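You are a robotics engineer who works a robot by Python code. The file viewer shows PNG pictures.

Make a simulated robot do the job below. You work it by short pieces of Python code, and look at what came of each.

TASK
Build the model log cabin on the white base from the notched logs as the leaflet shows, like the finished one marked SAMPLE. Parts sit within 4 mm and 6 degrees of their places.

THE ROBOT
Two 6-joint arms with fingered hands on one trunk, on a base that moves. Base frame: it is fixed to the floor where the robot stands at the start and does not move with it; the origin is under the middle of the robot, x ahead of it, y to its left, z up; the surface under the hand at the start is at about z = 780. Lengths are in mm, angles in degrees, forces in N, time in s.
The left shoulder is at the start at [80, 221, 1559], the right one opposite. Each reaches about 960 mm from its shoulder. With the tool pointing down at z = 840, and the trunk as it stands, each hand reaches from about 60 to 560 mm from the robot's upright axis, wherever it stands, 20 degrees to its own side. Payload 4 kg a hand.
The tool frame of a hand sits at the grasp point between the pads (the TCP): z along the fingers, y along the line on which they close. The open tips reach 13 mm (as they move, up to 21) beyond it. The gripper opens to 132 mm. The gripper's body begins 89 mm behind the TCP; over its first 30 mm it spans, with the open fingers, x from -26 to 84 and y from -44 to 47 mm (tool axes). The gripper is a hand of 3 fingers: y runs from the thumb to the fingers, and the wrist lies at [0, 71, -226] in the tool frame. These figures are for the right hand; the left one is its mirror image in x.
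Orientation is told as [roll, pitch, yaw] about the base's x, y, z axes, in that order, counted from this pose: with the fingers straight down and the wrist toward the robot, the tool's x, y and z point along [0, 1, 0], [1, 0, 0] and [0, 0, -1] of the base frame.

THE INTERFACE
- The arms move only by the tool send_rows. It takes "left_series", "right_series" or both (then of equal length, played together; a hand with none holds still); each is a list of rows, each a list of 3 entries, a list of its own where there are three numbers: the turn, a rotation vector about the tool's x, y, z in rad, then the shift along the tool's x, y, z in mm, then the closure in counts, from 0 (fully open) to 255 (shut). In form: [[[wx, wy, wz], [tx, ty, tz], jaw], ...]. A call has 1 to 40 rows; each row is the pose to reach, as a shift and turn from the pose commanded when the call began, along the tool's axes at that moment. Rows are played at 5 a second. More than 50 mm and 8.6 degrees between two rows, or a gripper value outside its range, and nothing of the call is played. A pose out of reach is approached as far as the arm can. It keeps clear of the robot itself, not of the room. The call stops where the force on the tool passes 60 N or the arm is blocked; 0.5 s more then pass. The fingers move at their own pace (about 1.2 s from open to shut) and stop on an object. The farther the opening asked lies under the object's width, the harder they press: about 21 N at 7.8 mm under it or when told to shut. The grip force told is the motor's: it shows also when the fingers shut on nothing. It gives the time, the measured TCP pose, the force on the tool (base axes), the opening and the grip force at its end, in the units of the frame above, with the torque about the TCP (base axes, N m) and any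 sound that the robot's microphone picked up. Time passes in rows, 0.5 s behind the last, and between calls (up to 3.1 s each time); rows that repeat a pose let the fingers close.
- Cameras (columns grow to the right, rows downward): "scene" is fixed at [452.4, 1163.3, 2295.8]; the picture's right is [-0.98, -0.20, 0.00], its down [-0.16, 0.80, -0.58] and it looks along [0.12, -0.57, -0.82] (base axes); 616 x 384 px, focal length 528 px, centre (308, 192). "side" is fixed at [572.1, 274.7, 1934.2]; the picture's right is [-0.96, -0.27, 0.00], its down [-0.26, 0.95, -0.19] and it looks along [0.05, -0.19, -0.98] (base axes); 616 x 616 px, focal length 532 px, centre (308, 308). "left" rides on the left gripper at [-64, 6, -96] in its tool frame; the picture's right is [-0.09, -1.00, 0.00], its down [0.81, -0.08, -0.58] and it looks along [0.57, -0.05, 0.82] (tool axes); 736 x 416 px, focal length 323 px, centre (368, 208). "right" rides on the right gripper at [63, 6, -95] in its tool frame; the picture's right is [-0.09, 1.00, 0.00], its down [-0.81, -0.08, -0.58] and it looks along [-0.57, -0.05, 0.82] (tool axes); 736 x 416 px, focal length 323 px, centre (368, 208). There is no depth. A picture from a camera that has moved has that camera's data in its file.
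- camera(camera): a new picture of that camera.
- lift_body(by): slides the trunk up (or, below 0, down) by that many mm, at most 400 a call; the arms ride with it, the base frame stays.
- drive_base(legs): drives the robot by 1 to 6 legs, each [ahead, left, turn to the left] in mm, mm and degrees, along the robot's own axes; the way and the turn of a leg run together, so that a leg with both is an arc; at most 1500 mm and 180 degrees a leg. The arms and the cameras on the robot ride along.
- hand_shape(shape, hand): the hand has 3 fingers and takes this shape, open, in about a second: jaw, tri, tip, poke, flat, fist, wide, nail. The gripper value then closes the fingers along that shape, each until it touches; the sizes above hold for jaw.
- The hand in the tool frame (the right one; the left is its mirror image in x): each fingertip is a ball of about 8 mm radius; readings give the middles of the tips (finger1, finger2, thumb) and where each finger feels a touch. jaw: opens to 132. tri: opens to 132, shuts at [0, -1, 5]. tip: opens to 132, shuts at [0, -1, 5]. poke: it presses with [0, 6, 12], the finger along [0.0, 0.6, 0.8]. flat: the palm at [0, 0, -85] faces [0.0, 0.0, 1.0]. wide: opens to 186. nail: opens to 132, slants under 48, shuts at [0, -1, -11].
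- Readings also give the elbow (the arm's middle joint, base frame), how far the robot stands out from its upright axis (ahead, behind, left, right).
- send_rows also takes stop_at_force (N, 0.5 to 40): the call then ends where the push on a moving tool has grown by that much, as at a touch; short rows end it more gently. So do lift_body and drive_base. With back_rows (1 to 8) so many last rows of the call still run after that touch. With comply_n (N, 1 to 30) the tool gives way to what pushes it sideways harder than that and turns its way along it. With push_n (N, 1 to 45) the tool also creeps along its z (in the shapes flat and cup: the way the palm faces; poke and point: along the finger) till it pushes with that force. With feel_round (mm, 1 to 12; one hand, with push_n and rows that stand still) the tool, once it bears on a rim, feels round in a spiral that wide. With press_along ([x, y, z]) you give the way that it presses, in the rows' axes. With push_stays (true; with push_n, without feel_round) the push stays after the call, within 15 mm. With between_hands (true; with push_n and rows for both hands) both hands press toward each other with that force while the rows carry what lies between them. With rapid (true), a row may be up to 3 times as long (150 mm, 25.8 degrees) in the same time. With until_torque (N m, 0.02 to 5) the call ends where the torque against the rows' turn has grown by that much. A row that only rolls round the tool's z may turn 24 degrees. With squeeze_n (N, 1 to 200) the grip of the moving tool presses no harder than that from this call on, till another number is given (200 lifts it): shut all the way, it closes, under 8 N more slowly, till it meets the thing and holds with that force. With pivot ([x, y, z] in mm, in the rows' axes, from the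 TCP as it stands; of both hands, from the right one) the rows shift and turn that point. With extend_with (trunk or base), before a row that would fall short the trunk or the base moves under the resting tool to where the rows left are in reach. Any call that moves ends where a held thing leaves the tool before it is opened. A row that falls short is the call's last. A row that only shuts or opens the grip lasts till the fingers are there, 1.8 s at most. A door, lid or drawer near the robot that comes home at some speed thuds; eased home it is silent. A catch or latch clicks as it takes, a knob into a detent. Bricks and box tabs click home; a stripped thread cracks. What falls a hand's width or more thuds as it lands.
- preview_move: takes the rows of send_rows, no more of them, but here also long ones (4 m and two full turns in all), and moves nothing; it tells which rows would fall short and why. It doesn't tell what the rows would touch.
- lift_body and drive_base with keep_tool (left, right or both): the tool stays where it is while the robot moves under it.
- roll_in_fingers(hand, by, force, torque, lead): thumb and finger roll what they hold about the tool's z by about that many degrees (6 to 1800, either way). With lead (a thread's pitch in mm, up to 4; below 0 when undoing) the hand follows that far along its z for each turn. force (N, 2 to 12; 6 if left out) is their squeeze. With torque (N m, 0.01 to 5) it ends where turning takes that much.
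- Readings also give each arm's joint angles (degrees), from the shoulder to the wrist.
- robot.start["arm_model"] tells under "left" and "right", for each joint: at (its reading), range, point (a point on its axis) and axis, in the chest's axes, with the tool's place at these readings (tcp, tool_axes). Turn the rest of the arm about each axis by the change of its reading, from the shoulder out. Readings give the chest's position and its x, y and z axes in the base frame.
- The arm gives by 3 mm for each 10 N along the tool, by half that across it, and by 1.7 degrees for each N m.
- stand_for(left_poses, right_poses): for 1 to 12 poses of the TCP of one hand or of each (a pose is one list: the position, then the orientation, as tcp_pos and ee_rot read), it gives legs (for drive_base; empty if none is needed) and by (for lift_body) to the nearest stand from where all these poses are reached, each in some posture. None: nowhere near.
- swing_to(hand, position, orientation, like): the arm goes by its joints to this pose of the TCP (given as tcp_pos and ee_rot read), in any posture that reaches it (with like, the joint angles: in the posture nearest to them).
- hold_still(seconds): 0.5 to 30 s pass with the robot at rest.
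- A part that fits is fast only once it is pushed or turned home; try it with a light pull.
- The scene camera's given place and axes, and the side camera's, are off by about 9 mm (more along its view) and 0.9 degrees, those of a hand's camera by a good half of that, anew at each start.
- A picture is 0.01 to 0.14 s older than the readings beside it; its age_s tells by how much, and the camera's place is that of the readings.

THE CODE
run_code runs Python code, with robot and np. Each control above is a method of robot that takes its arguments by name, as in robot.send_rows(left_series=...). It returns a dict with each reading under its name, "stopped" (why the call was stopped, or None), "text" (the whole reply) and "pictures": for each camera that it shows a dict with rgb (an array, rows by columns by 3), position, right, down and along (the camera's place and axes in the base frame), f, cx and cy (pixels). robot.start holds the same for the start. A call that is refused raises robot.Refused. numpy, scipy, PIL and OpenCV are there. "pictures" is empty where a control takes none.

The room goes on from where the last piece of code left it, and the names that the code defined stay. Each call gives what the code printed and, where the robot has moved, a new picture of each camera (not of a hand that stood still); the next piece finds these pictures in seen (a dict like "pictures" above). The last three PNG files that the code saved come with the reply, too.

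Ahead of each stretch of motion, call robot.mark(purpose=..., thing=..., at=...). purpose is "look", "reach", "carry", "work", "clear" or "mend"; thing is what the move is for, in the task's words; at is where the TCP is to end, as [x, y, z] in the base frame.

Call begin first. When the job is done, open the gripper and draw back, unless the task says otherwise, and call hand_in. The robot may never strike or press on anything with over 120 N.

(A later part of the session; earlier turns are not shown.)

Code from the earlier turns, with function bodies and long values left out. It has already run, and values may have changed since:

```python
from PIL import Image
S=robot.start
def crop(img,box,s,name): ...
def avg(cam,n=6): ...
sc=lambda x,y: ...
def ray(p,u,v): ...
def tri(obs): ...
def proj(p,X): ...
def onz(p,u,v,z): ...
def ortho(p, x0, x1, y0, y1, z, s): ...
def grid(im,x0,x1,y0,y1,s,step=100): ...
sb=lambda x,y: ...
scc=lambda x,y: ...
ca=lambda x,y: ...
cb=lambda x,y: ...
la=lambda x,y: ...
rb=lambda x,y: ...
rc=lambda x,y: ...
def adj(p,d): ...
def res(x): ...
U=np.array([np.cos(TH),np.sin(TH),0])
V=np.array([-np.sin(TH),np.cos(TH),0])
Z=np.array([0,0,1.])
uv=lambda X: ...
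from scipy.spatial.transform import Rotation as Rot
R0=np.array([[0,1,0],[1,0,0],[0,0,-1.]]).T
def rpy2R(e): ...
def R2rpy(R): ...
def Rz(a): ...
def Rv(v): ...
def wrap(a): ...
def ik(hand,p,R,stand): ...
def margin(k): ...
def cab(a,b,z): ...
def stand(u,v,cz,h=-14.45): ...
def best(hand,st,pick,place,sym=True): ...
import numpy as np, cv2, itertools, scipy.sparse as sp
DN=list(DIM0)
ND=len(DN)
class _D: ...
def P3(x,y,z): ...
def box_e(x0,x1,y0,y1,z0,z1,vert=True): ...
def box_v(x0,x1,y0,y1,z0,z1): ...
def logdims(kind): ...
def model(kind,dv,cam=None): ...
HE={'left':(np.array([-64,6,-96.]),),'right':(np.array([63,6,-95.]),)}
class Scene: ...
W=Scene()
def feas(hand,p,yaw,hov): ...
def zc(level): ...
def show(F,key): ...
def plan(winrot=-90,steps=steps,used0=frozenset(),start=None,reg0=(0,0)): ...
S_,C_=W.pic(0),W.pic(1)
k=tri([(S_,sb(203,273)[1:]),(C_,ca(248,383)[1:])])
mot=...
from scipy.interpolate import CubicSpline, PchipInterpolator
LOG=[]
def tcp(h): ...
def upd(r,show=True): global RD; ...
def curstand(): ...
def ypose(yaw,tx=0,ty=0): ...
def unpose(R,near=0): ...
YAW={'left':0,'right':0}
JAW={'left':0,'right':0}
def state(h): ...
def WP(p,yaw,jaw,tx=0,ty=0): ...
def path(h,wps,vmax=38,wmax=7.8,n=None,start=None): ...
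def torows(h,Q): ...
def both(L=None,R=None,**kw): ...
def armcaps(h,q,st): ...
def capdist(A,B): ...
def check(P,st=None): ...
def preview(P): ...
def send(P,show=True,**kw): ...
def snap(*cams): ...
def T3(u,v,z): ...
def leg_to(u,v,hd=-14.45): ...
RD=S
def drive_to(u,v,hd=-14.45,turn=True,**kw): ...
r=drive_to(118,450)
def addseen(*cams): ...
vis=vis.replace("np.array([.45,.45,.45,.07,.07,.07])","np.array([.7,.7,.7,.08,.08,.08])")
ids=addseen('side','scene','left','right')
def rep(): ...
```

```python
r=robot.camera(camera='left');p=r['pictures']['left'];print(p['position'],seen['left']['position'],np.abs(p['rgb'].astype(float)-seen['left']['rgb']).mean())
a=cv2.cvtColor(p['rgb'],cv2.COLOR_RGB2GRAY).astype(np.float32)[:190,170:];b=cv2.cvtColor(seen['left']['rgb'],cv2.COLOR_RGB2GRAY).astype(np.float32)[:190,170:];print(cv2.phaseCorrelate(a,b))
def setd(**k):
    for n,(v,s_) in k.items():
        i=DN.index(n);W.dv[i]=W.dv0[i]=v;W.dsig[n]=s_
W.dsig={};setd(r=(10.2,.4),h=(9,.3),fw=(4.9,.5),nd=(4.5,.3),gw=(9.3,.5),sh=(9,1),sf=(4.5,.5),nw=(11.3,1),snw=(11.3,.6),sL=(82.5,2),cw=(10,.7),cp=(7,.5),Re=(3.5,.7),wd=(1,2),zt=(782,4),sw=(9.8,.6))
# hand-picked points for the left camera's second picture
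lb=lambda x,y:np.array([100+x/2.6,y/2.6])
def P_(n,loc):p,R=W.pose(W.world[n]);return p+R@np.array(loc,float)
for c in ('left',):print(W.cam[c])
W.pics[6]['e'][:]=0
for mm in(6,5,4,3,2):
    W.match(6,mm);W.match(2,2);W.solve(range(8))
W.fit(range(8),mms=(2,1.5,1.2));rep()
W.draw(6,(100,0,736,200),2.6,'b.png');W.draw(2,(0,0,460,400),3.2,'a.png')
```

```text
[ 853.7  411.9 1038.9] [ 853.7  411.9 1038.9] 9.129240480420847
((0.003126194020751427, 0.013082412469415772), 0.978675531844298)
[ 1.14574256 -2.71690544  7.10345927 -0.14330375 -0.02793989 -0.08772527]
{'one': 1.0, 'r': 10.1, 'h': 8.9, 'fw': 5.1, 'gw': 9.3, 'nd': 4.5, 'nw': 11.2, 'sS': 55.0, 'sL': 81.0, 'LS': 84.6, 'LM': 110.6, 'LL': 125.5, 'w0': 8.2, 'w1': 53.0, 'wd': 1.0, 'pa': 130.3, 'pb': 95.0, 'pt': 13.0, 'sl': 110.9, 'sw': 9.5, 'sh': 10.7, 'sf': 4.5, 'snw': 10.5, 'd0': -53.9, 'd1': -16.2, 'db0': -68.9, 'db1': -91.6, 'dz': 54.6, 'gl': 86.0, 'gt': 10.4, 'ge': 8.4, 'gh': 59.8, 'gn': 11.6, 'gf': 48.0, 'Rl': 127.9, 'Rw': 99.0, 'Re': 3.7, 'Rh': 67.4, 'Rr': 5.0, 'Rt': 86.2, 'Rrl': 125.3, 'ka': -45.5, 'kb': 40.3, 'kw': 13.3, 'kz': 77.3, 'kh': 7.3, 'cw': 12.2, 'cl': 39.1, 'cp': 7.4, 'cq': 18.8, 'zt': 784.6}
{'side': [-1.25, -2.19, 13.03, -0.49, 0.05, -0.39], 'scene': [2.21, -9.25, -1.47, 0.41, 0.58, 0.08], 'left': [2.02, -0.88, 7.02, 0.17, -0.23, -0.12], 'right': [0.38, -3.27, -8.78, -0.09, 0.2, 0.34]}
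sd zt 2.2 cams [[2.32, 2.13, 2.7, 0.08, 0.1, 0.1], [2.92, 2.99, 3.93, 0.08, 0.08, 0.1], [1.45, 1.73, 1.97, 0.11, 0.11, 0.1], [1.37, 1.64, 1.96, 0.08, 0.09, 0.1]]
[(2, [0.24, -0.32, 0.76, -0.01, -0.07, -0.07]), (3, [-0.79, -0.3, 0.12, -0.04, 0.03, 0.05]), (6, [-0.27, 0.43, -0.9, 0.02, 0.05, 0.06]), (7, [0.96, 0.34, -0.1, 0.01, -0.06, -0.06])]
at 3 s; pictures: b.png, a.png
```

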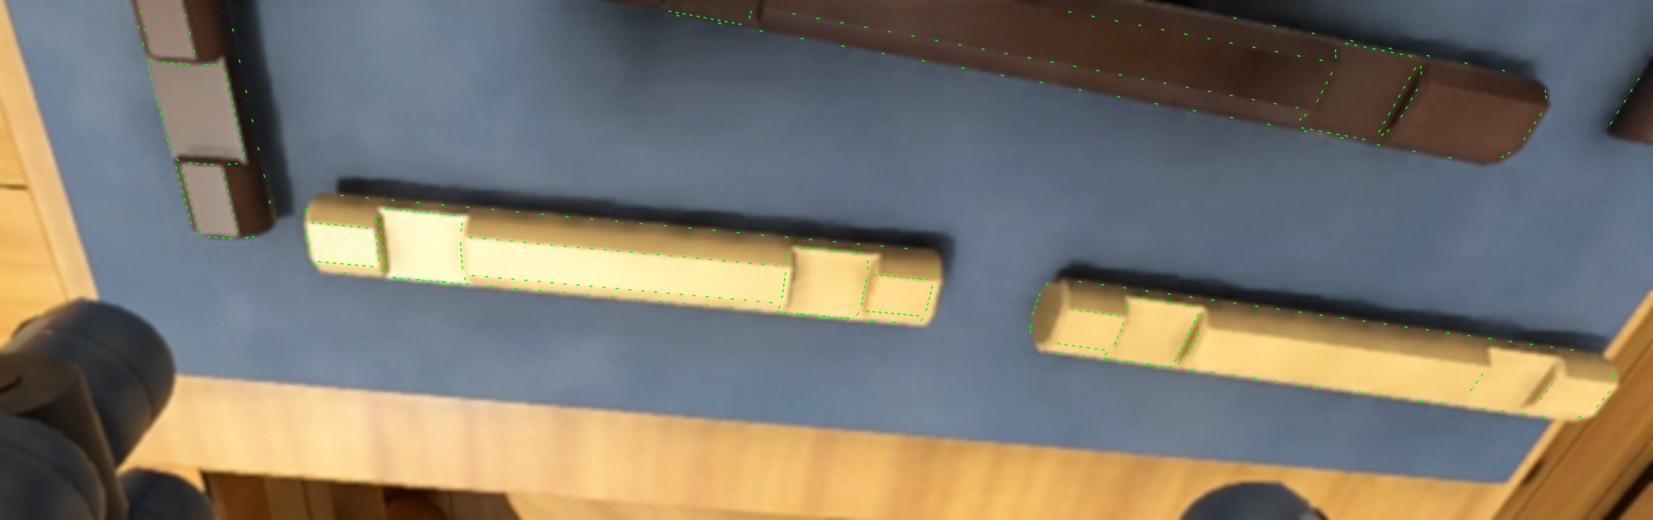

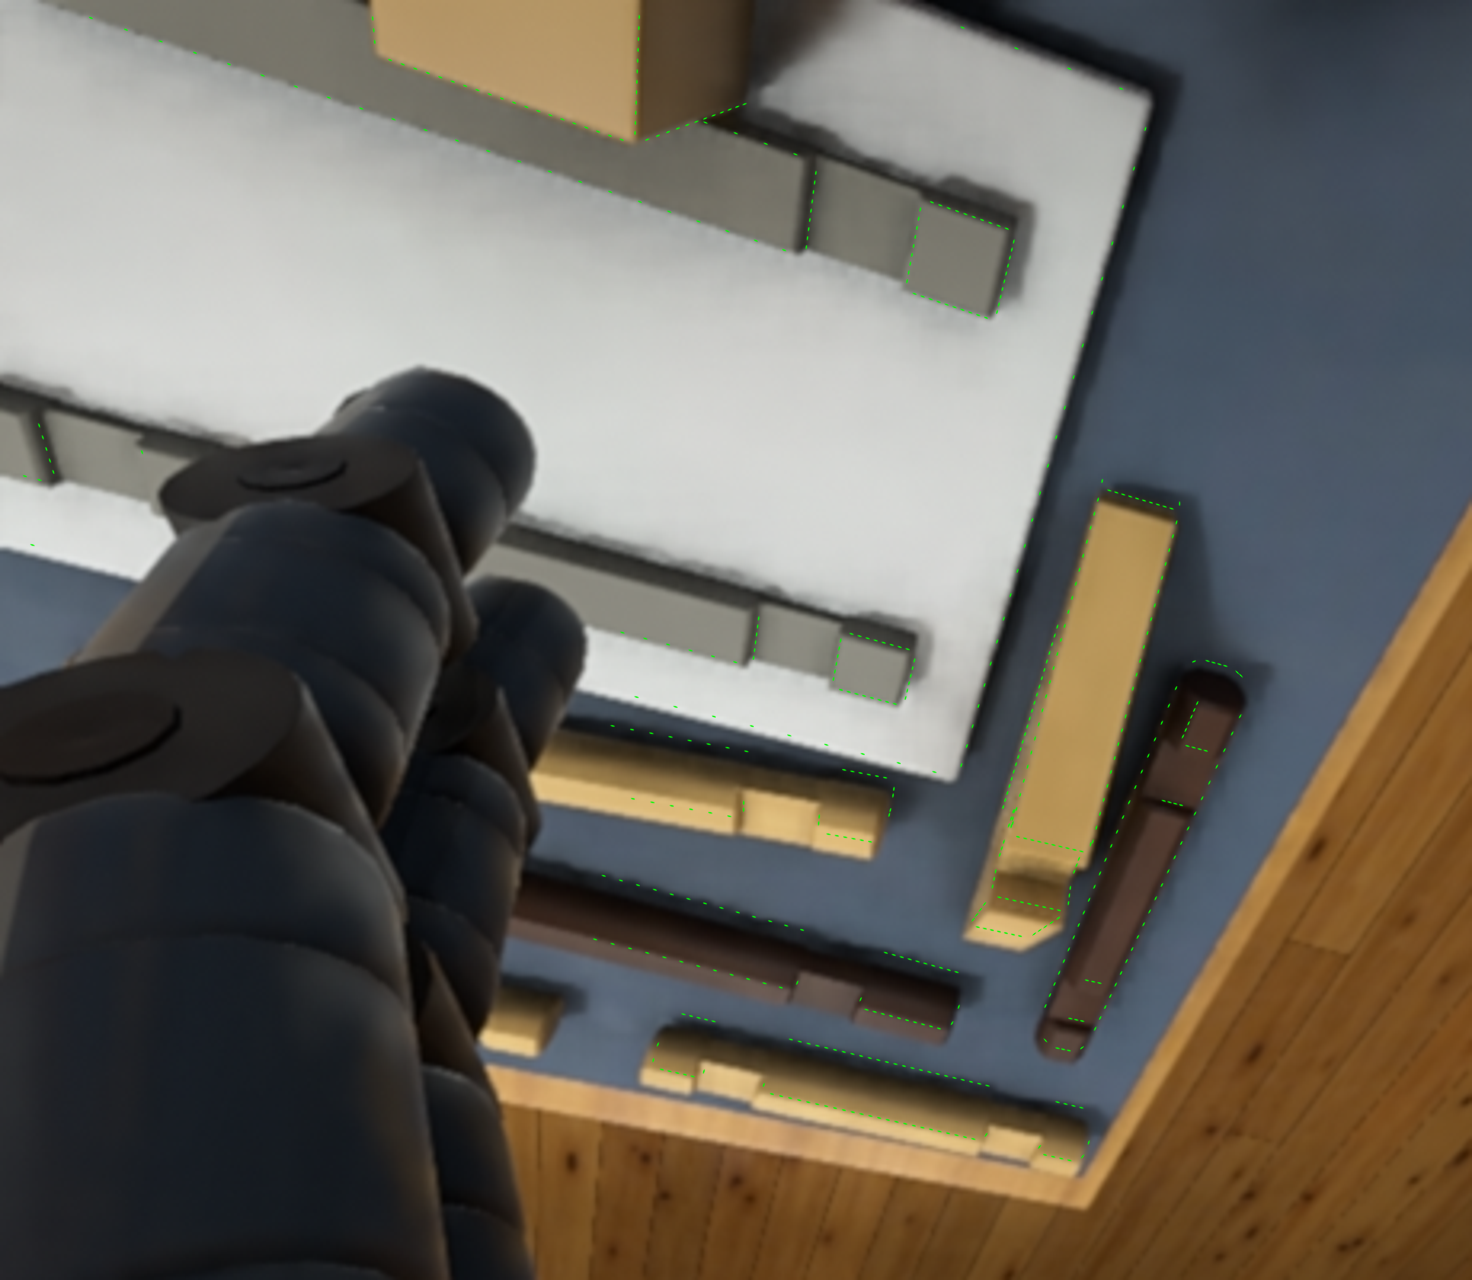

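```python
for i in(2,6,3,7):
    q=W.pics[i];H=q['hands'][q['cam']];print(q['cam'],(H['R'].T@(q['o']-H['p'])).round(2),(H['R'].T@q['R']).T.round(4).tolist())
AM=S['arm_model']
def fk(h,rd):
    m=AM[h];T=np.eye(4)
    for a,pt,ax,j in zip(m['at'],m['point'],m['axis'],rd[h+'_joint angles']):
        if np.linalg.norm(ax)<.5:continue
        R=Rv(np.array(ax)/np.linalg.norm(ax)*np.radians(j-a));G=np.eye(4);G[:3,:3]=R;G[:3,3]=pt-R@np.array(pt);T=T@G
    p=T[:3,:3]@m['tcp']+T[:3,3];R=T[:3,:3]@np.array(m['tool_axes']).T;Cx=np.array(rd['chest axes']).T
    return np.array(rd['chest position'])+Cx@p,Cx@R
for rd in(S,RD):
    for h in('left','right'):p,R=fk(h,rd);print(h,(p-rd[h+'_tcp_pos']).round(1),R2rpy(R).round(2),rd[h+'_ee_rot'])
print(RD['text'])
```

```text
left [-63.9   4.5 -96.3] [[-0.0938, -0.9956, -0.0006], [0.8146, -0.0764, -0.575], [0.5724, -0.0545, 0.8182]]
left [-64.04   6.13 -94.02] [[-0.0932, -0.9956, 0.0013], [0.8137, -0.0769, -0.5761], [0.5737, -0.0527, 0.8174]]
right [ 62.91   4.82 -94.71] [[-0.0909, 0.9959, -0.0], [-0.8151, -0.0744, -0.5745], [-0.5721, -0.0522, 0.8185]]
right [ 62.93   4.83 -95.11] [[-0.0908, 0.9959, -0.0003], [-0.8156, -0.0745, -0.5738], [-0.5714, -0.0518, 0.819]]
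left [-3.2 -1.1  1.4] [-0.   -0.2  -0.01] [0.0, 0.0, 0.0]
right [-4.6 -0.6  0.2] [ 0.  -0.1 -0. ] [0.0, 0.1, -0.1]
left [-2.4  1.5  0.2] [  0.1   -0.24 -14.7 ] [0.1, 0.1, -14.7]
right [-4.   1.3  1.1] [  0.1   -0.04 -14.69] [0.0, 0.1, -14.7]
time_s: 3.0
left_tcp_pos: [863.9, 475.6, 945.0]
left_ee_rot: [0.1, 0.1, -14.7]
left_wrist_force: [0.0, 0.5, 0.4]
left_ft_torque: [0.0, 0.0, 0.0]
left_grip_width: 131.8
left_gripper_force: 0.1
left_shape: jaw
left_fingertips: [[-11.6, 73.1, 5.4], [12.0, 74.0, 5.6], [-0.2, -75.6, 4.2]]
left_joint angles: [0.0, 38.7, 0.0, 37.5, 0.0, -116.0, 0.0]
left_elbow: [616.5, 542.3, 1293.6]
right_tcp_pos: [753.0, 48.6, 942.7]
right_ee_rot: [0.0, 0.1, -14.7]
right_wrist_force: [0.6, -1.1, -0.2]
right_ft_torque: [0.01, 0.0, -0.01]
right_grip_width: 132.0
right_gripper_force: 0.1
right_shape: jaw
right_fingertips: [[11.5, 74.5, 4.5], [-11.9, 73.9, 4.6], [-0.4, -74.8, 4.6]]
right_joint angles: [0.0, 38.9, 0.0, 37.0, 0.0, -115.9, 0.0]
right_elbow: [508.4, 114.3, 1289.1]
trunk travel left (down, up): [-811.0, 29.0]
robot x, y, heading: [227.9, 418.3, -14.6]
stands out: [726.0, 290.0, 290.0, 295.0]
chest position: [232.4, 412.6, 1557.5]
chest axes: [[0.9673, -0.2536, -0.0029], [0.2536, 0.9673, 0.0017], [0.0023, -0.0024, 1.0]]
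at 3 s; pictures: none, as the robot has not moved
```

```python
for a,b in((2,3),(6,7)):
    A,B=W.pics[a],W.pics[b];print((A['R'].T@(B['o']-A['o'])).round(2),np.degrees(Rot.from_matrix(A['R'].T@B['R']).as_rotvec()).round(2))
vis=vis.replace("np.array([.7,.7,.7,.08,.08,.08])","s.esig").replace("np.array([5,5,9,.55,.55,.55])*(0.55 if cn in HE else 1)","np.array([6,6,12,.8,.8,.8])*(0.65 if cn in HE else 1)");exec(vis);W.__class__=Scene
W.esig=np.array([.4,.4,.4,.05,.05,.05])
import copy
def score(i):
    q=W.pics[i];W.match(i,1.5,minpx=2);r=W.lin(q)[0];return (q['m']['W']*np.exp(-(r/0.7)**2)).sum().round(1)
print([score(i) for i in range(8)])
for mm in(7,6,5,4,3,2):
    W.match(2,mm,minpx=mm*0.8);W.match(6,2);W.solve(range(8))
W.fit(range(8),mms=(2,2,1.5,1.5,1.2));rep();print([score(i) for i in range(8)])
W.draw(6,(100,0,736,200),2.6,'b.png');W.draw(2,(0,0,460,400),3.2,'a.png')
```

```text
[  28.   -257.67 -179.73] [-9.0000e-02  9.7300e+01 -1.3855e+02]
[  29.49 -255.84 -179.71] [-6.0000e-02  9.7550e+01 -1.3854e+02]
[np.float64(939.7), np.float64(550.1), np.float64(291.3), np.float64(421.8), np.float64(912.6), np.float64(322.5), np.float64(212.2), np.float64(622.7)]
{'one': 1.0, 'r': 10.1, 'h': 8.9, 'fw': 5.1, 'gw': 9.3, 'nd': 4.5, 'nw': 11.1, 'sS': 55.0, 'sL': 80.2, 'LS': 84.4, 'LM': 110.4, 'LL': 125.0, 'w0': 8.1, 'w1': 53.0, 'wd': 1.0, 'pa': 130.2, 'pb': 94.7, 'pt': 13.6, 'sl': 110.9, 'sw': 9.4, 'sh': 11.1, 'sf': 4.5, 'snw': 11.6, 'd0': -54.0, 'd1': -16.5, 'db0': -68.5, 'db1': -91.8, 'dz': 53.5, 'gl': 85.8, 'gt': 10.4, 'ge': 8.3, 'gh': 59.8, 'gn': 11.5, 'gf': 48.2, 'Rl': 127.6, 'Rw': 98.9, 'Re': 3.8, 'Rh': 67.4, 'Rr': 5.0, 'Rt': 86.0, 'Rrl': 125.1, 'ka': -45.5, 'kb': 40.3, 'kw': 13.3, 'kz': 77.3, 'kh': 7.3, 'cw': 9.9, 'cl': 39.3, 'cp': 7.0, 'cq': 17.6, 'zt': 784.2}
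{'side': [0.01, -1.87, 14.81, -0.52, -0.03, -0.37], 'scene': [3.12, -8.76, 0.17, 0.4, 0.55, 0.11], 'left': [2.08, -1.01, 8.11, 0.12, -0.27, -0.13], 'right': [0.3, -4.69, -9.0, -0.09, 0.18, 0.35]}
sd zt 2.66 cams [[2.49, 2.3, 3.08, 0.08, 0.1, 0.09], [3.22, 3.27, 4.04, 0.09, 0.08, 0.09], [1.64, 2.1, 2.35, 0.09, 0.1, 0.09], [1.5, 1.93, 2.36, 0.06, 0.08, 0.09]]
[(2, [0.42, 0.07, 0.38, 0.01, -0.05, -0.04]), (3, [-0.63, -0.31, 0.1, -0.04, 0.03, 0.03]), (6, [-0.44, 0.05, -0.4, 0.0, 0.05, 0.04]), (7, [0.71, 0.19, -0.11, 0.03, -0.04, -0.03])]
[np.float64(952.4), np.float64(543.5), np.float64(315.0), np.float64(429.9), np.float64(908.9), np.float64(330.2), np.float64(207.1), np.float64(649.8)]
at 3 s; pictures: b.png, a.png
```

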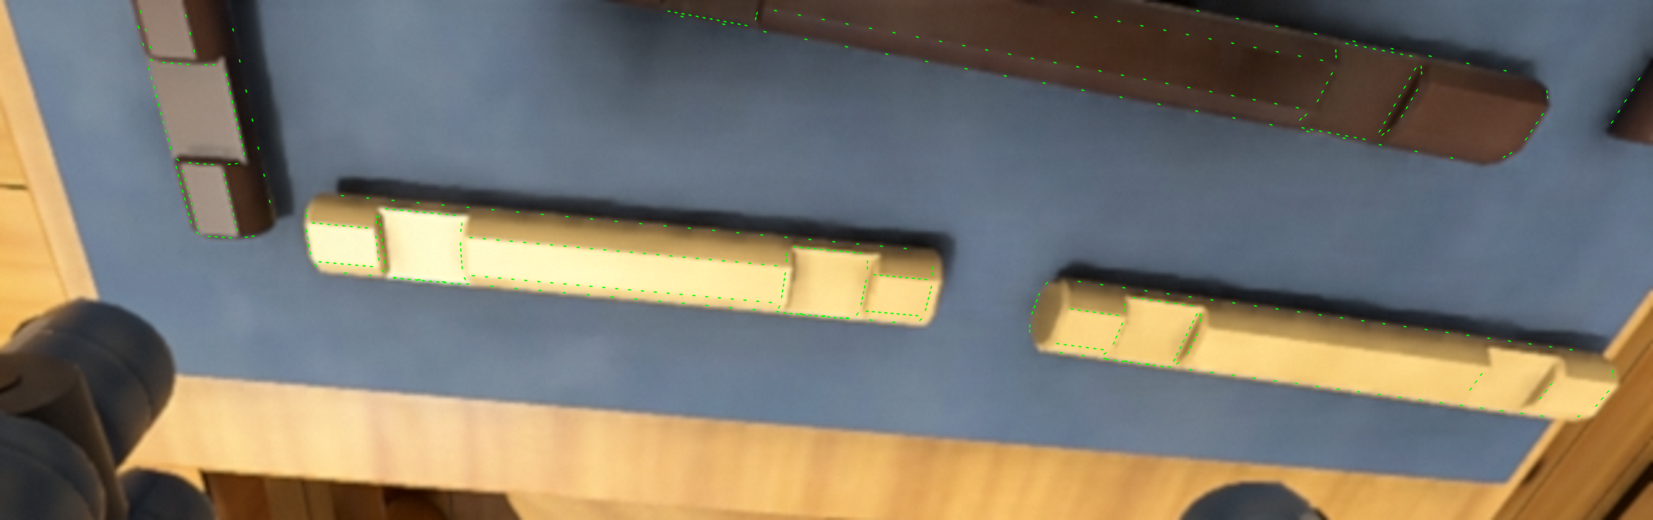

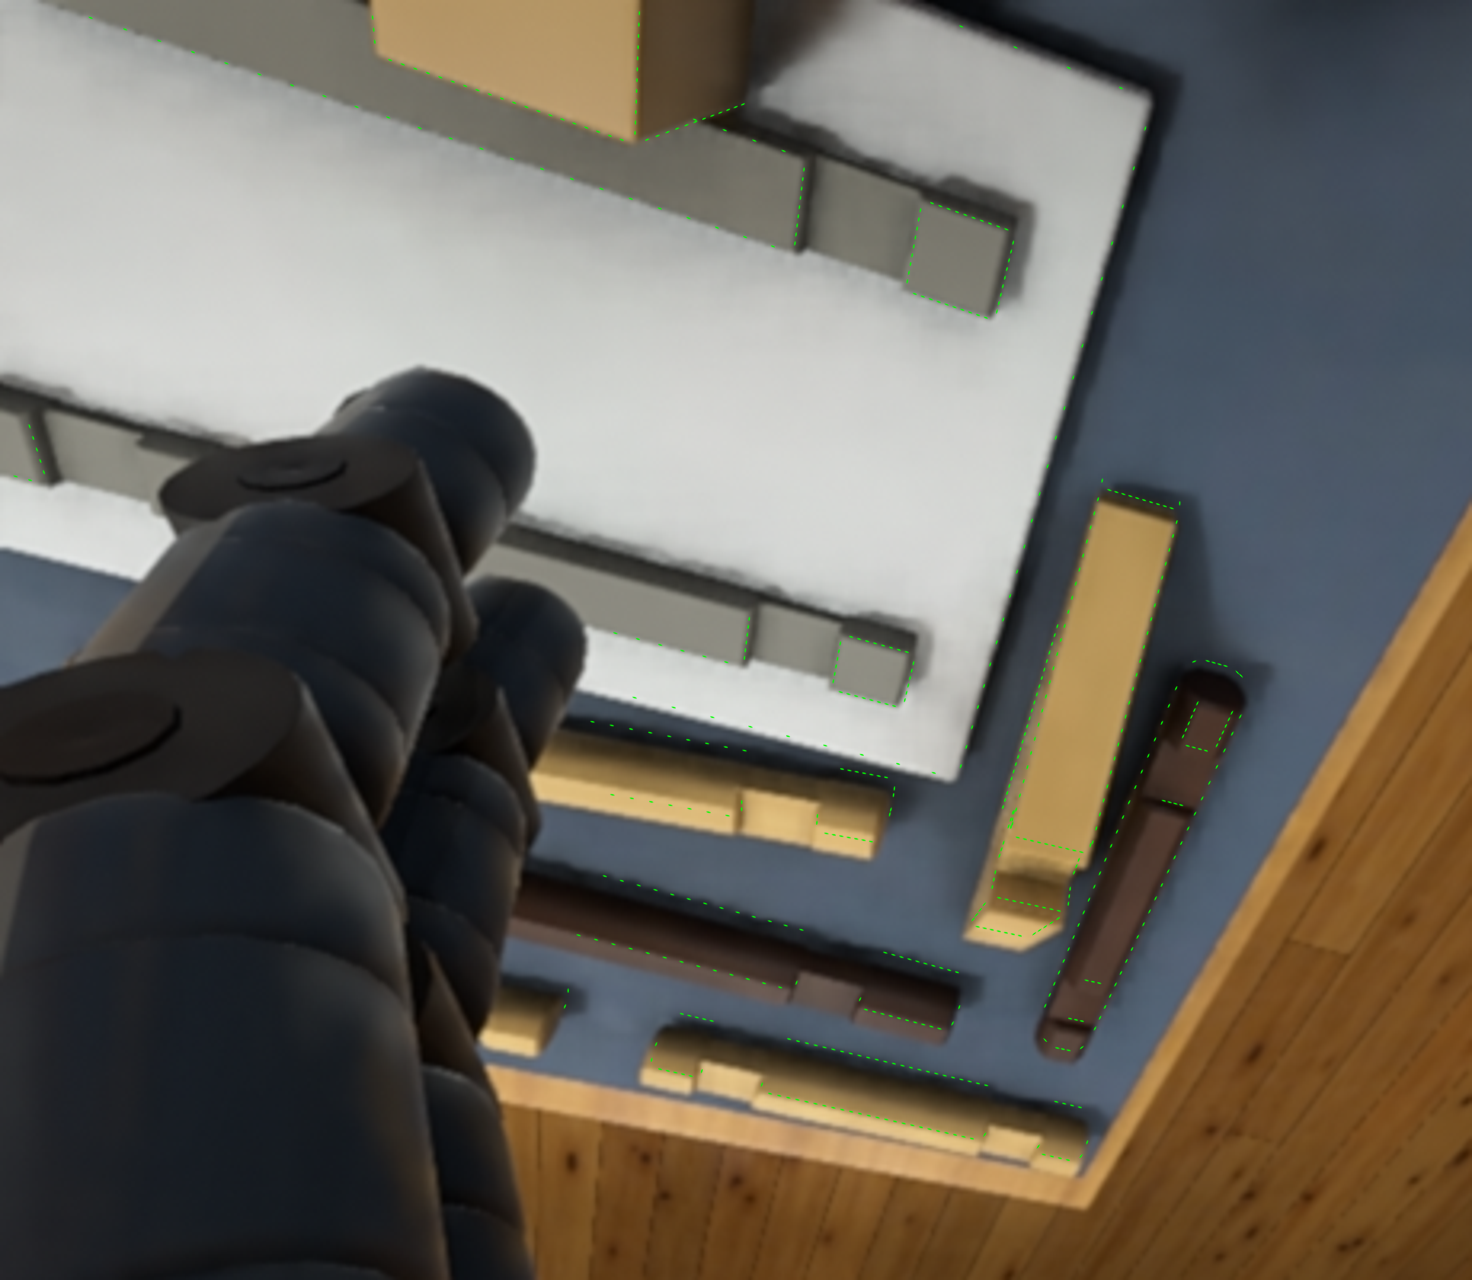

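```python
vis=vis.replace("        pk=np.zeros_like(G,bool)","        bl=(pr[...,2]-pr[...,0])>0.10*pr[...,2]+2;G2=np.zeros_like(G,bool);G2[:,5:-5]=bl[:,10:]&bl[:,:-10]\n        pk=np.zeros_like(G,bool)").replace("sc=np.where(pk&(","sc=np.where(pk&~G2&(")
exec(vis);W.__class__=Scene
def save(): return copy.deepcopy((W.dv,W.cam,W.inst,[q['e'] for q in W.pics]))
def load(s):
    W.dv,W.cam,W.inst,e=copy.deepcopy(s)
    for q,x in zip(W.pics,e):q['e']=x
s0=save();outs=[]
for dp in(0.5,0.9):
    load(s0);W.cam['left'][3]+=dp;W.cam['left'][1]+=dp*4.2;W.dv[DN.index('pt')]=11
    W.fit(range(8),mms=(3,2.5,2,2,1.5,1.5,1.2));print(dp,[score(i) for i in range(8)]);rep();outs.append((sum(score(i) for i in range(8)),save()))
load(max(outs,key=lambda x:x[0])[1])
W.draw(6,(100,0,736,200),2.6,'b.png');W.draw(2,(0,0,460,400),3.2,'a.png')
```

```text
0.5 [np.float64(960.7), np.float64(549.1), np.float64(278.6), np.float64(438.6), np.float64(917.8), np.float64(329.3), np.float64(206.4), np.float64(650.3)]
{'one': 1.0, 'r': 10.1, 'h': 8.9, 'fw': 5.1, 'gw': 9.3, 'nd': 4.5, 'nw': 11.1, 'sS': 55.2, 'sL': 80.3, 'LS': 84.5, 'LM': 109.8, 'LL': 125.0, 'w0': 7.8, 'w1': 52.9, 'wd': 1.0, 'pa': 130.2, 'pb': 95.1, 'pt': 12.7, 'sl': 110.9, 'sw': 9.4, 'sh': 10.7, 'sf': 4.5, 'snw': 11.7, 'd0': -53.9, 'd1': -16.4, 'db0': -68.9, 'db1': -91.6, 'dz': 53.2, 'gl': 85.9, 'gt': 10.4, 'ge': 8.1, 'gh': 59.6, 'gn': 11.6, 'gf': 47.5, 'Rl': 127.5, 'Rw': 98.7, 'Re': 3.9, 'Rh': 67.2, 'Rr': 5.0, 'Rt': 86.0, 'Rrl': 124.9, 'ka': -45.4, 'kb': 40.2, 'kw': 13.3, 'kz': 77.2, 'kh': 7.3, 'cw': 9.9, 'cl': 39.3, 'cp': 7.0, 'cq': 17.6, 'zt': 784.9}
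{'side': [-0.61, -2.1, 15.08, -0.55, 0.01, -0.37], 'scene': [3.21, -8.15, 1.29, 0.42, 0.55, 0.13], 'left': [1.87, -1.8, 7.81, -0.05, -0.18, -0.05], 'right': [-0.05, -4.73, -9.49, -0.09, 0.17, 0.35]}
sd zt 2.66 cams [[2.48, 2.3, 3.08, 0.08, 0.1, 0.09], [3.22, 3.27, 4.04, 0.09, 0.08, 0.09], [1.65, 2.11, 2.35, 0.09, 0.1, 0.09], [1.5, 1.93, 2.36, 0.06, 0.08, 0.09]]
[(2, [0.34, -0.06, 0.21, 0.01, -0.04, -0.05]), (3, [-0.57, -0.22, 0.08, -0.03, 0.02, 0.03]), (6, [-0.33, 0.15, -0.23, 0.0, 0.04, 0.05]), (7, [0.62, 0.12, -0.09, 0.02, -0.03, -0.04])]
0.9 [np.float64(976.2), np.float64(569.0), np.float64(352.8), np.float64(437.2), np.float64(928.4), np.float64(336.1), np.float64(207.8), np.float64(645.9)]
{'one': 1.0, 'r': 10.1, 'h': 8.9, 'fw': 5.1, 'gw': 9.2, 'nd': 4.6, 'nw': 11.1, 'sS': 55.2, 'sL': 80.1, 'LS': 84.4, 'LM': 109.7, 'LL': 124.8, 'w0': 7.8, 'w1': 52.8, 'wd': 1.0, 'pa': 130.3, 'pb': 95.2, 'pt': 9.8, 'sl': 111.0, 'sw': 9.6, 'sh': 9.5, 'sf': 4.5, 'snw': 11.7, 'd0': -53.8, 'd1': -16.4, 'db0': -68.7, 'db1': -90.9, 'dz': 53.7, 'gl': 85.5, 'gt': 10.3, 'ge': 8.3, 'gh': 59.8, 'gn': 11.3, 'gf': 47.2, 'Rl': 127.2, 'Rw': 98.5, 'Re': 3.8, 'Rh': 67.1, 'Rr': 5.0, 'Rt': 85.8, 'Rrl': 124.6, 'ka': -45.1, 'kb': 40.2, 'kw': 13.2, 'kz': 77.2, 'kh': 7.3, 'cw': 9.9, 'cl': 39.2, 'cp': 7.0, 'cq': 17.5, 'zt': 785.8}
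{'side': [-1.26, -1.53, 17.04, -0.52, 0.06, -0.42], 'scene': [3.1, -5.82, 6.96, 0.51, 0.57, 0.09], 'left': [0.68, -1.16, 8.52, 0.47, 0.23, 0.05], 'right': [-0.74, -4.57, -9.88, -0.08, 0.21, 0.31]}
sd zt 2.66 cams [[2.46, 2.27, 3.08, 0.08, 0.1, 0.09], [3.21, 3.24, 4.02, 0.09, 0.08, 0.09], [1.64, 2.09, 2.36, 0.09, 0.1, 0.09], [1.5, 1.93, 2.36, 0.06, 0.08, 0.09]]
[(2, [0.03, -0.43, -0.16, -0.02, -0.0, -0.02]), (3, [-0.31, 0.08, 0.12, -0.02, 0.02, 0.04]), (6, [0.07, 0.43, 0.14, 0.01, 0.0, 0.02]), (7, [0.3, -0.1, -0.12, 0.02, -0.03, -0.04])]
at 3 s; pictures: b.png, a.png
```

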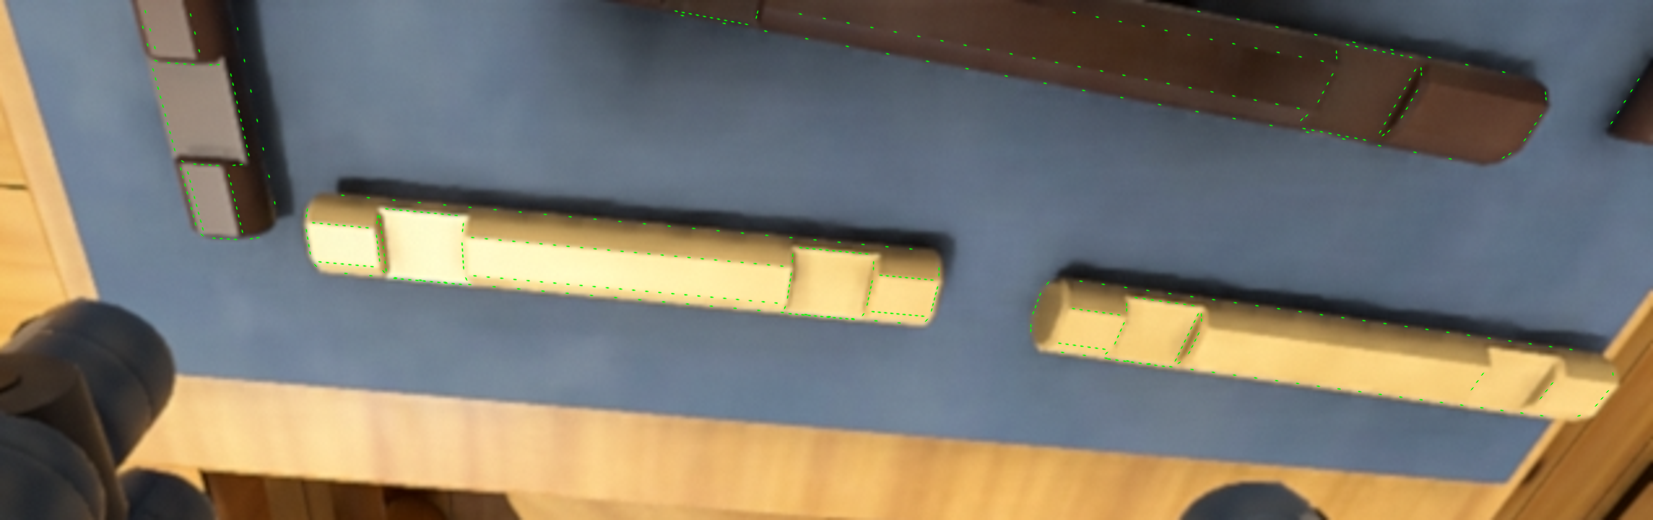

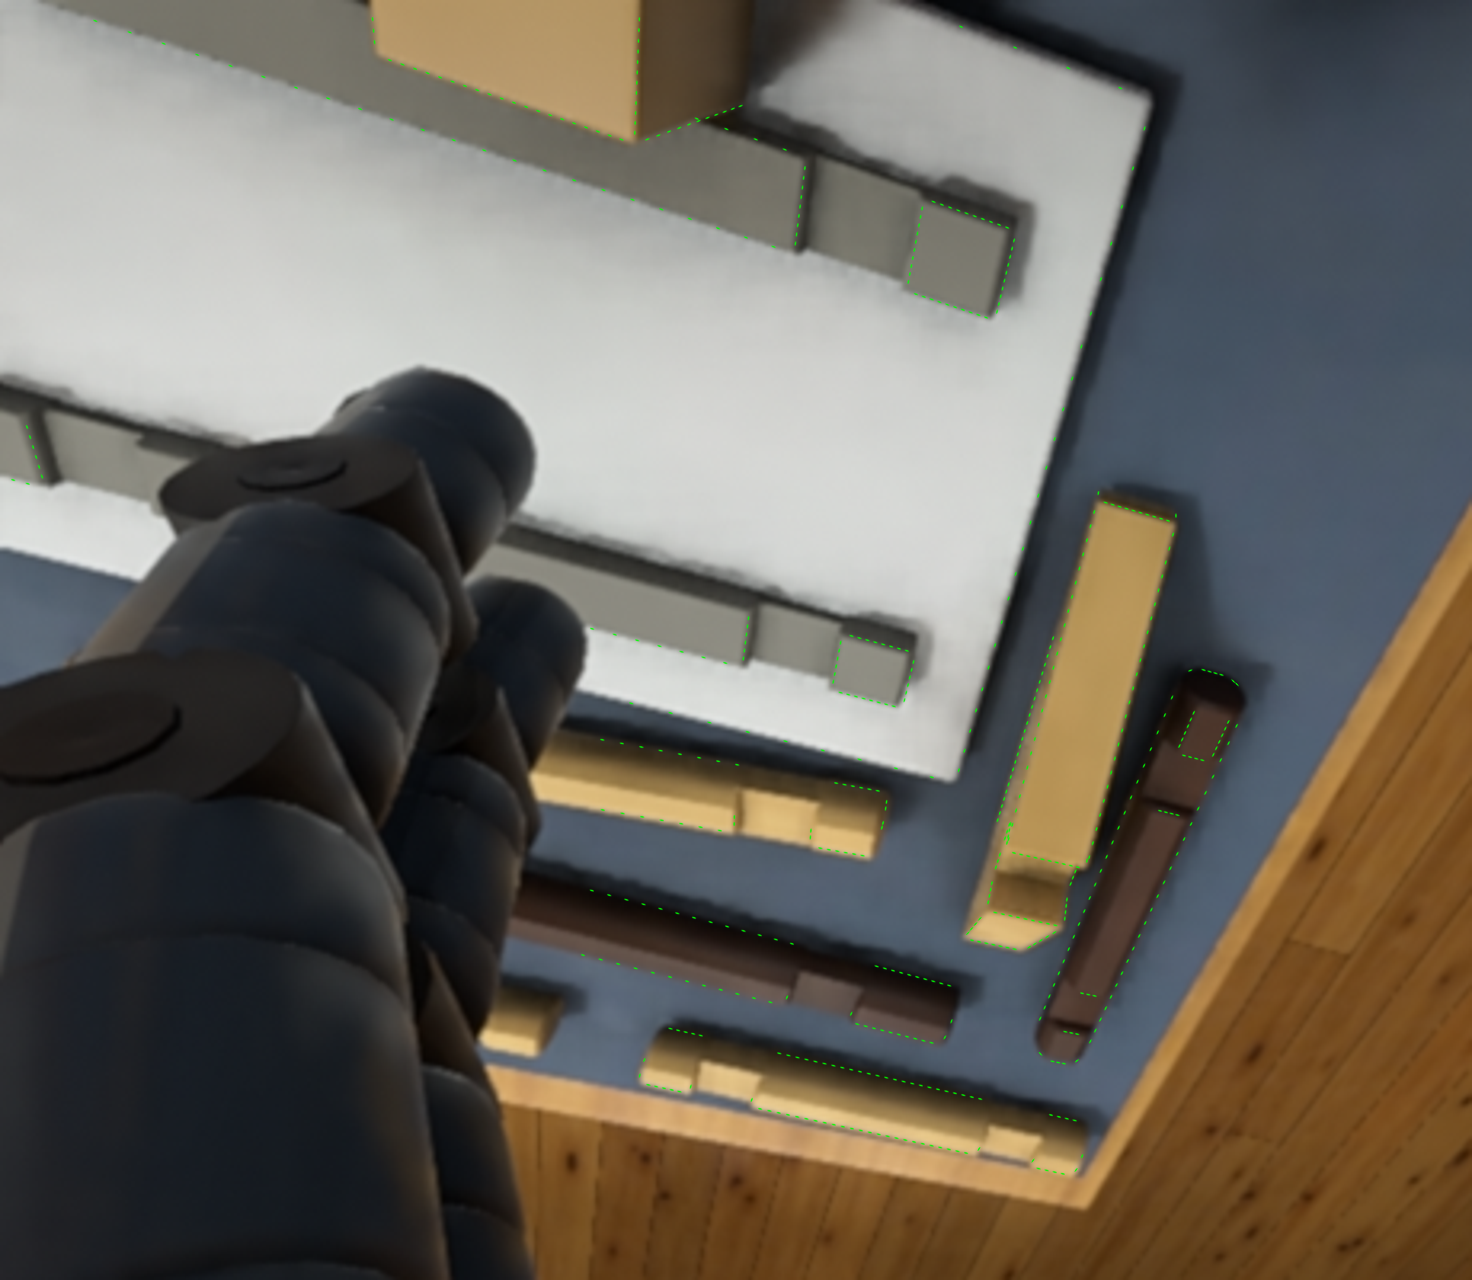

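```python
setd(sS=(55,.3),sL=(80,.3),LS=(85,.4),LM=(110,.4),LL=(125,.4),pa=(130,.3),pb=(95,.3),pt=(10,.5),sl=(110.5,.6),zt=(783,4))
W.fit(range(8),mms=(2.5,2,1.5));print(W.dims()['zt'])
st=curstand();p1,a1=W.get('DS1');pb,ab=W.get('BASE');CC=pb;CA=ab;print(p1,a1,pb,ab)
for cz in(1360,1380,1400,1420):
    s2=st[:3]+(cz,);o=[]
    for p,y in((p1+[0,0,18],a1-270),(p1+[0,0,80],a1-270),(cab(80,0,813),CA-180),(cab(80,0,870),CA-180),(cab(-80,0,813),CA-180),(cab(-80,0,880),CA-180)):
        k=ik('left',p,ypose(y),s2);o.append((round(k['ext'],3),k['j'][4:].round().tolist()))
    print(cz,o)
DZ=157
L=[WP(T3(745,665,960),-70,30),WP(T3(810,625,1000),-140,120),WP(p1+[0,0,85+DZ],a1-270,195)]
Rr=[WP(T3(745,232,965),30,0),WP(T3(830,222,1090),65,0,0,-10),WP(T3(916,215,1098+DZ),75.5,0,0,-25)]
print(ypose(75.5,0,-25).T@U)
P=both(L,Rr);check(P);preview(P)
```

```text
786.3
[967.01629653 374.24575448 786.30956765] 77.19885515423012 [754.35007742 247.97165339 786.30956765] -13.41257051990722
1360 [(np.float64(0.921), [-51.0, 168.0]), (np.float64(0.882), [-62.0, 170.0]), (np.float64(0.869), [-62.0, 148.0]), (np.float64(0.832), [-71.0, 151.0]), (np.float64(0.716), [-74.0, 140.0]), (np.float64(0.663), [-84.0, 145.0])]
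1380 [(np.float64(0.935), [-48.0, 167.0]), (np.float64(0.894), [-59.0, 169.0]), (np.float64(0.884), [-59.0, 146.0]), (np.float64(0.844), [-68.0, 150.0]), (np.float64(0.733), [-71.0, 139.0]), (np.float64(0.678), [-81.0, 144.0])]
1400 [(np.float64(0.95), [-44.0, 167.0]), (np.float64(0.907), [-55.0, 169.0]), (np.float64(0.899), [-56.0, 145.0]), (np.float64(0.857), [-65.0, 149.0]), (np.float64(0.751), [-68.0, 137.0]), (np.float64(0.694), [-78.0, 142.0])]
1420 [(np.float64(0.965), [-39.0, 166.0]), (np.float64(0.92), [-52.0, 168.0]), (np.float64(0.914), [-52.0, 143.0]), (np.float64(0.871), [-62.0, 147.0]), (np.float64(0.77), [-65.0, 136.0]), (np.float64(0.71), [-75.0, 141.0])]
[-9.06307442e-01  8.72664515e-04  4.22618101e-01]
rows 24 arms apart 151 {'left': (np.float64(-1.3), 0, 10, [-7.0, 32.0, 63.0, 7.0, -56.0, 169.0]), 'right': (np.float64(-0.5), 0, 5, [5.0, 48.0, 69.0, -42.0, -95.0, -89.0])}
every row is in reach
left fingertips at the last pose, as now bent (base frame): [[897.0, 405.0, 1023.0], [892.0, 382.0, 1023.0], [1040.0, 360.0, 1024.0]]
right fingertips at the last pose, as now bent (base frame): [[950.0, 56.0, 1247.0], [971.0, 50.0, 1257.0], [922.0, -91.0, 1253.0]]
at 3 s; pictures: scene, side
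```

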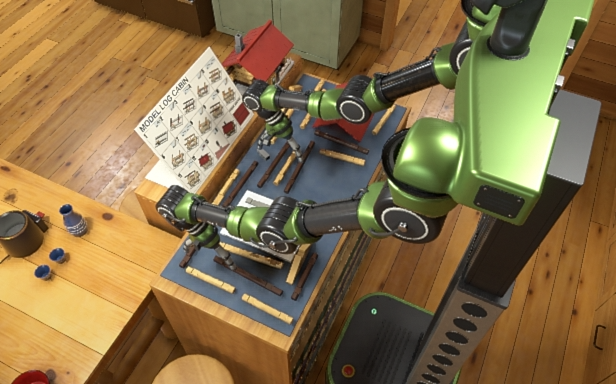

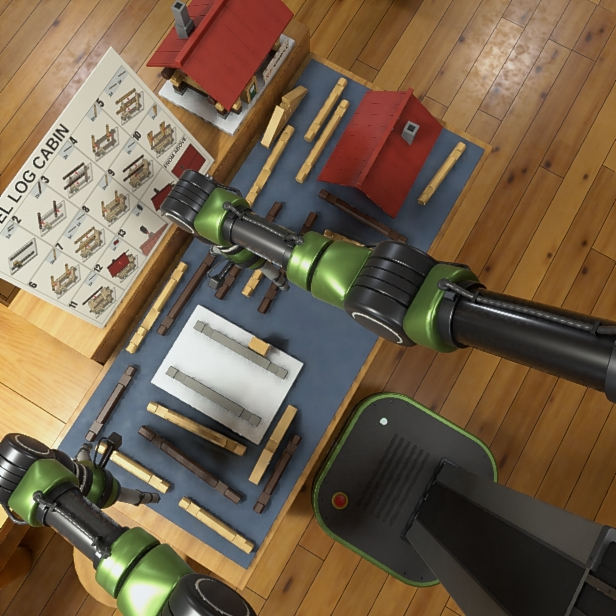

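```python
robot.mark(purpose='reach',thing='first dark short log (right hand: reads the leaflet)',at=(p1+[0,0,85]).tolist())
r=send(P);ids=snap('left','right')
r=upd(robot.lift_body(by=-DZ));ids+=snap('left','right','side','scene');print(ids,RD['left_fingertips'])
im=W.pics[ids[3]]['rgb'];crop(np.ascontiguousarray(im[::-1,::-1]),(0,0,736,416),2.4,'a.png')
```

```text
t 9.3 stopped: None chest [235.1, 415.5, 1558.1] base [228.0, 418.5, -14.6]
  left [965.9, 377.1, 1028.9] [0.1, 0.0, 167.3] F [-0.7, 1.1, -0.2] w 31.0 gf 0.0 j [-7.4, 31.5, 0.0, 64.3, -7.2, -56.2, -168.7]
  right [941.0, -18.1, 1258.1] [-25.0, 0.1, 75.5] F [0.6, 0.4, 0.4] w 132.0 gf 0.1 j [-4.8, 47.5, 0.0, 71.3, -42.1, -95.5, -89.3]
  * ["left joints allow a turn about the tool's z of: [0.0, -80.0]", "right joints allow a turn about the tool's z of: [40.0, -80.0]"]
t 11.9 stopped: None chest [234.6, 414.1, 1402.0] base [228.0, 418.5, -14.6]
  left [966.0, 377.3, 872.3] [0.1, 0.0, 167.3] F [0.2, -0.8, -0.4] w 31.0 gf 0.1 j [-7.4, 31.6, 0.0, 64.2, -7.2, -56.1, -168.7]
  right [940.0, -17.4, 1101.2] [-25.0, 0.1, 75.5] F [0.0, 0.1, 0.3] w 132.0 gf 0.1 j [-4.8, 47.5, 0.0, 71.2, -42.1, -95.5, -89.3]
[8, 9, 10, 11, 12, 13] [[-12.1, 23.5, 4.7], [12.4, 23.0, 4.7], [0.6, -25.0, 4.3]]
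at 12 s; pictures: scene, right, left, side, a.png
```

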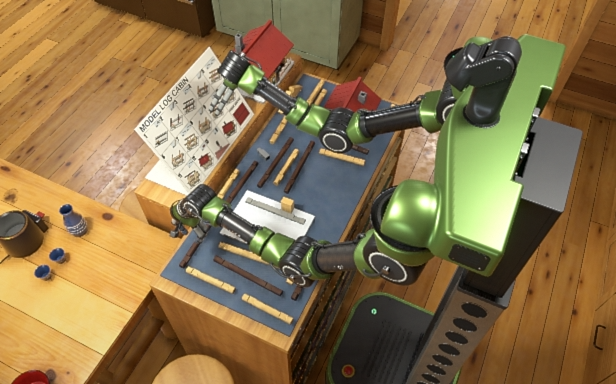

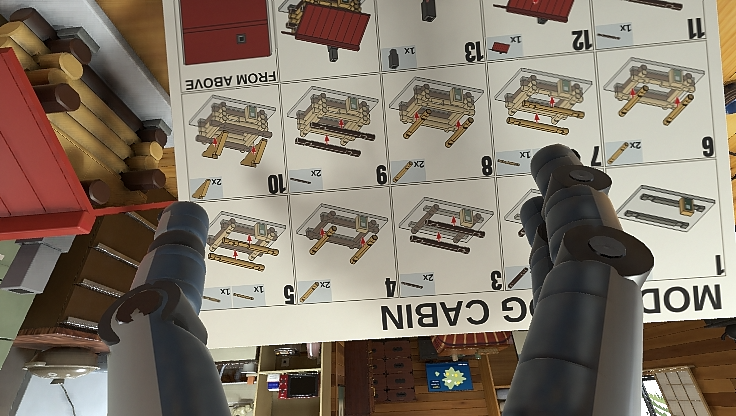

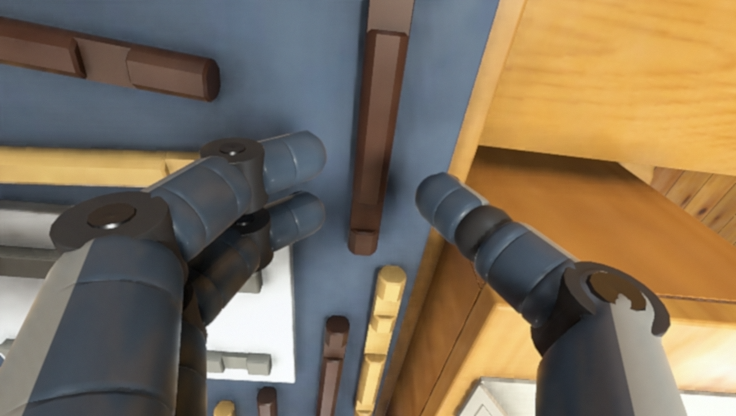

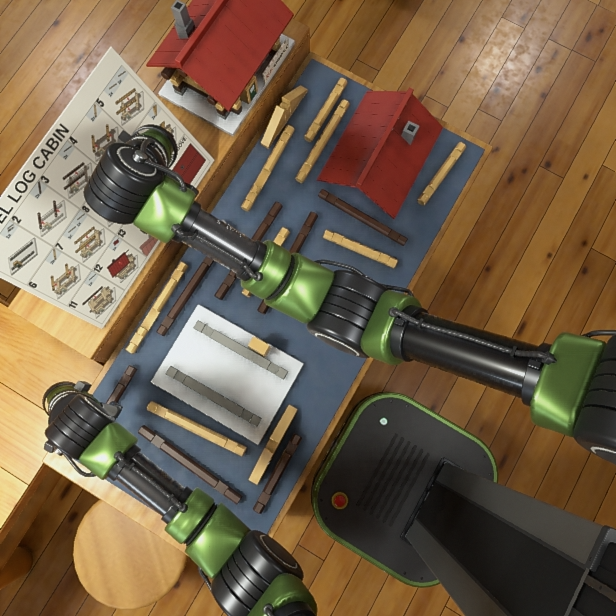

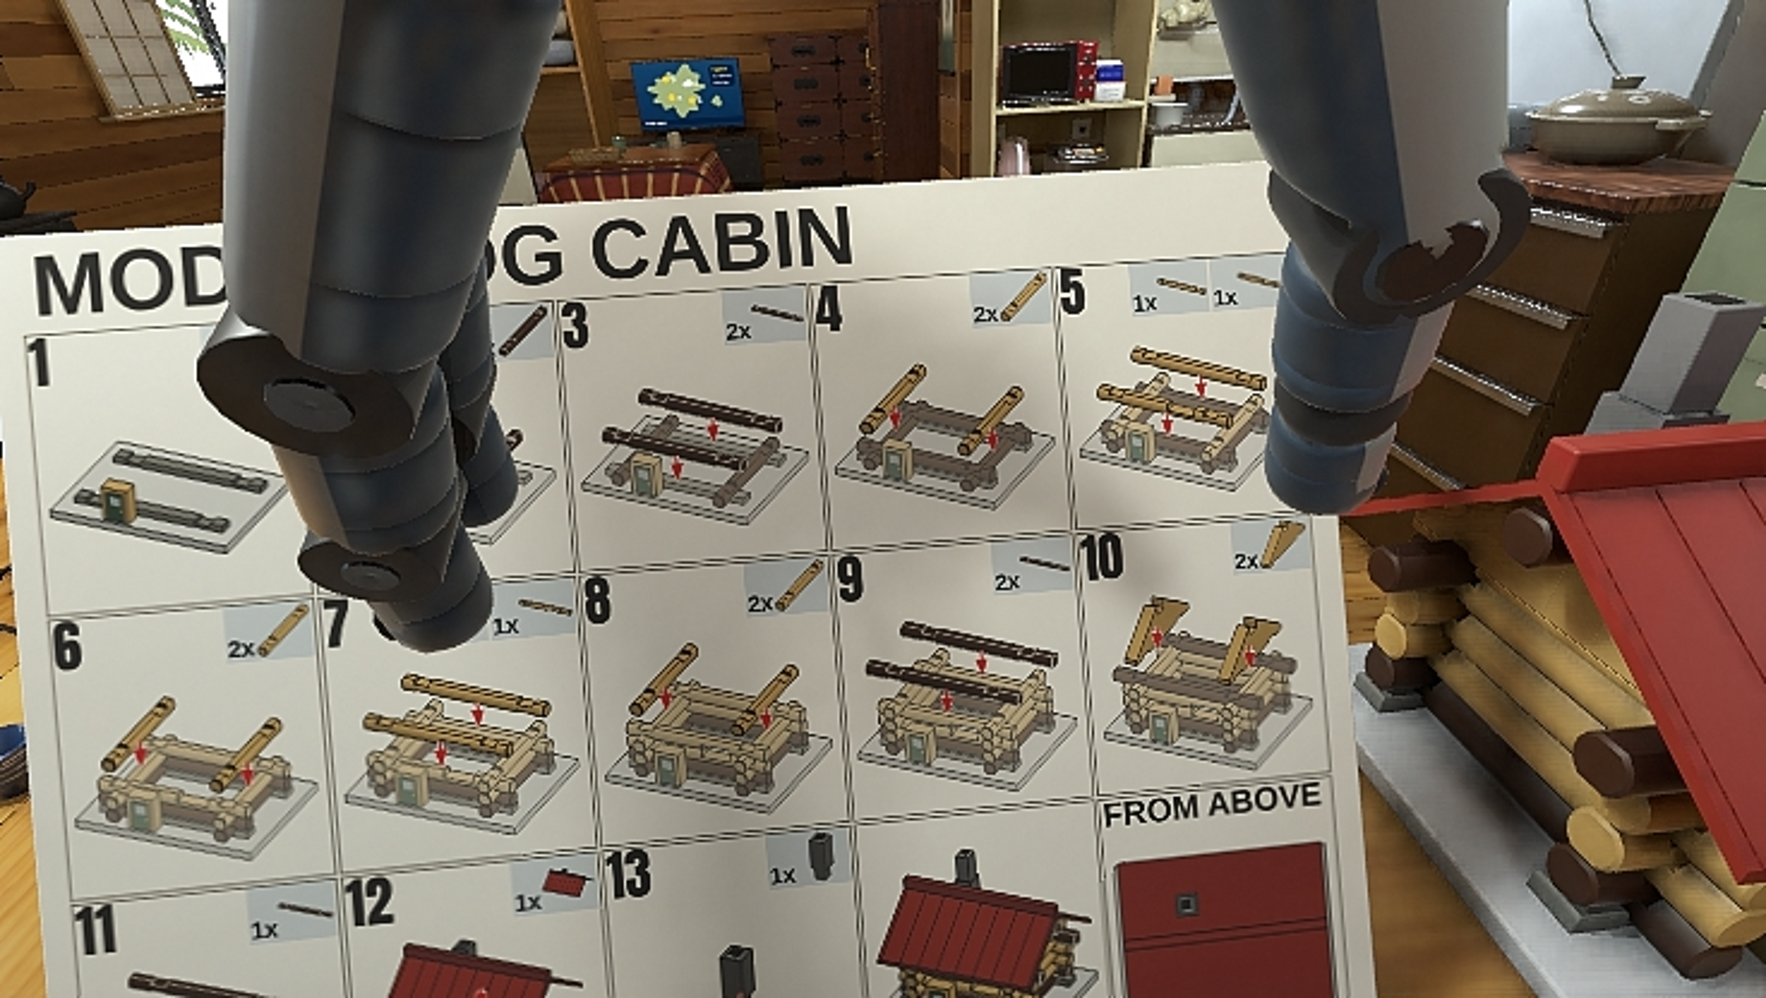

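```python
lf=avg('right',4);im=np.ascontiguousarray(lf['rgb'][::-1,::-1])
def cr(img,box,s,m=Image.LANCZOS): i=Image.fromarray(img).crop(box);return i.resize((int(i.width*s),int(i.height*s)),m)
def sheet(ims,cols,fn):
    w=max(i.width for i in ims);h=max(i.height for i in ims);o=Image.new('RGB',(w*cols,h*((len(ims)+cols-1)//cols)))
    for k,i in enumerate(ims):o.paste(i,((k%cols)*w,(k//cols)*h))
    o.save(fn)
sheet([cr(im,b,8) for b in[(440,105,545,210),(28,260,133,365),(140,245,245,350),(248,240,353,345)]],2,'a.png')
sheet([cr(im,b,8) for b in[(350,228,455,333),(452,215,557,320),(355,330,460,416),(455,330,560,416)]],2,'b.png')
Image.fromarray(W.pics[9]['rgb'][::-1,::-1]).resize((1472,832)).save('c.png')
```

```text
at 12 s; pictures: a.png, b.png, c.png
```

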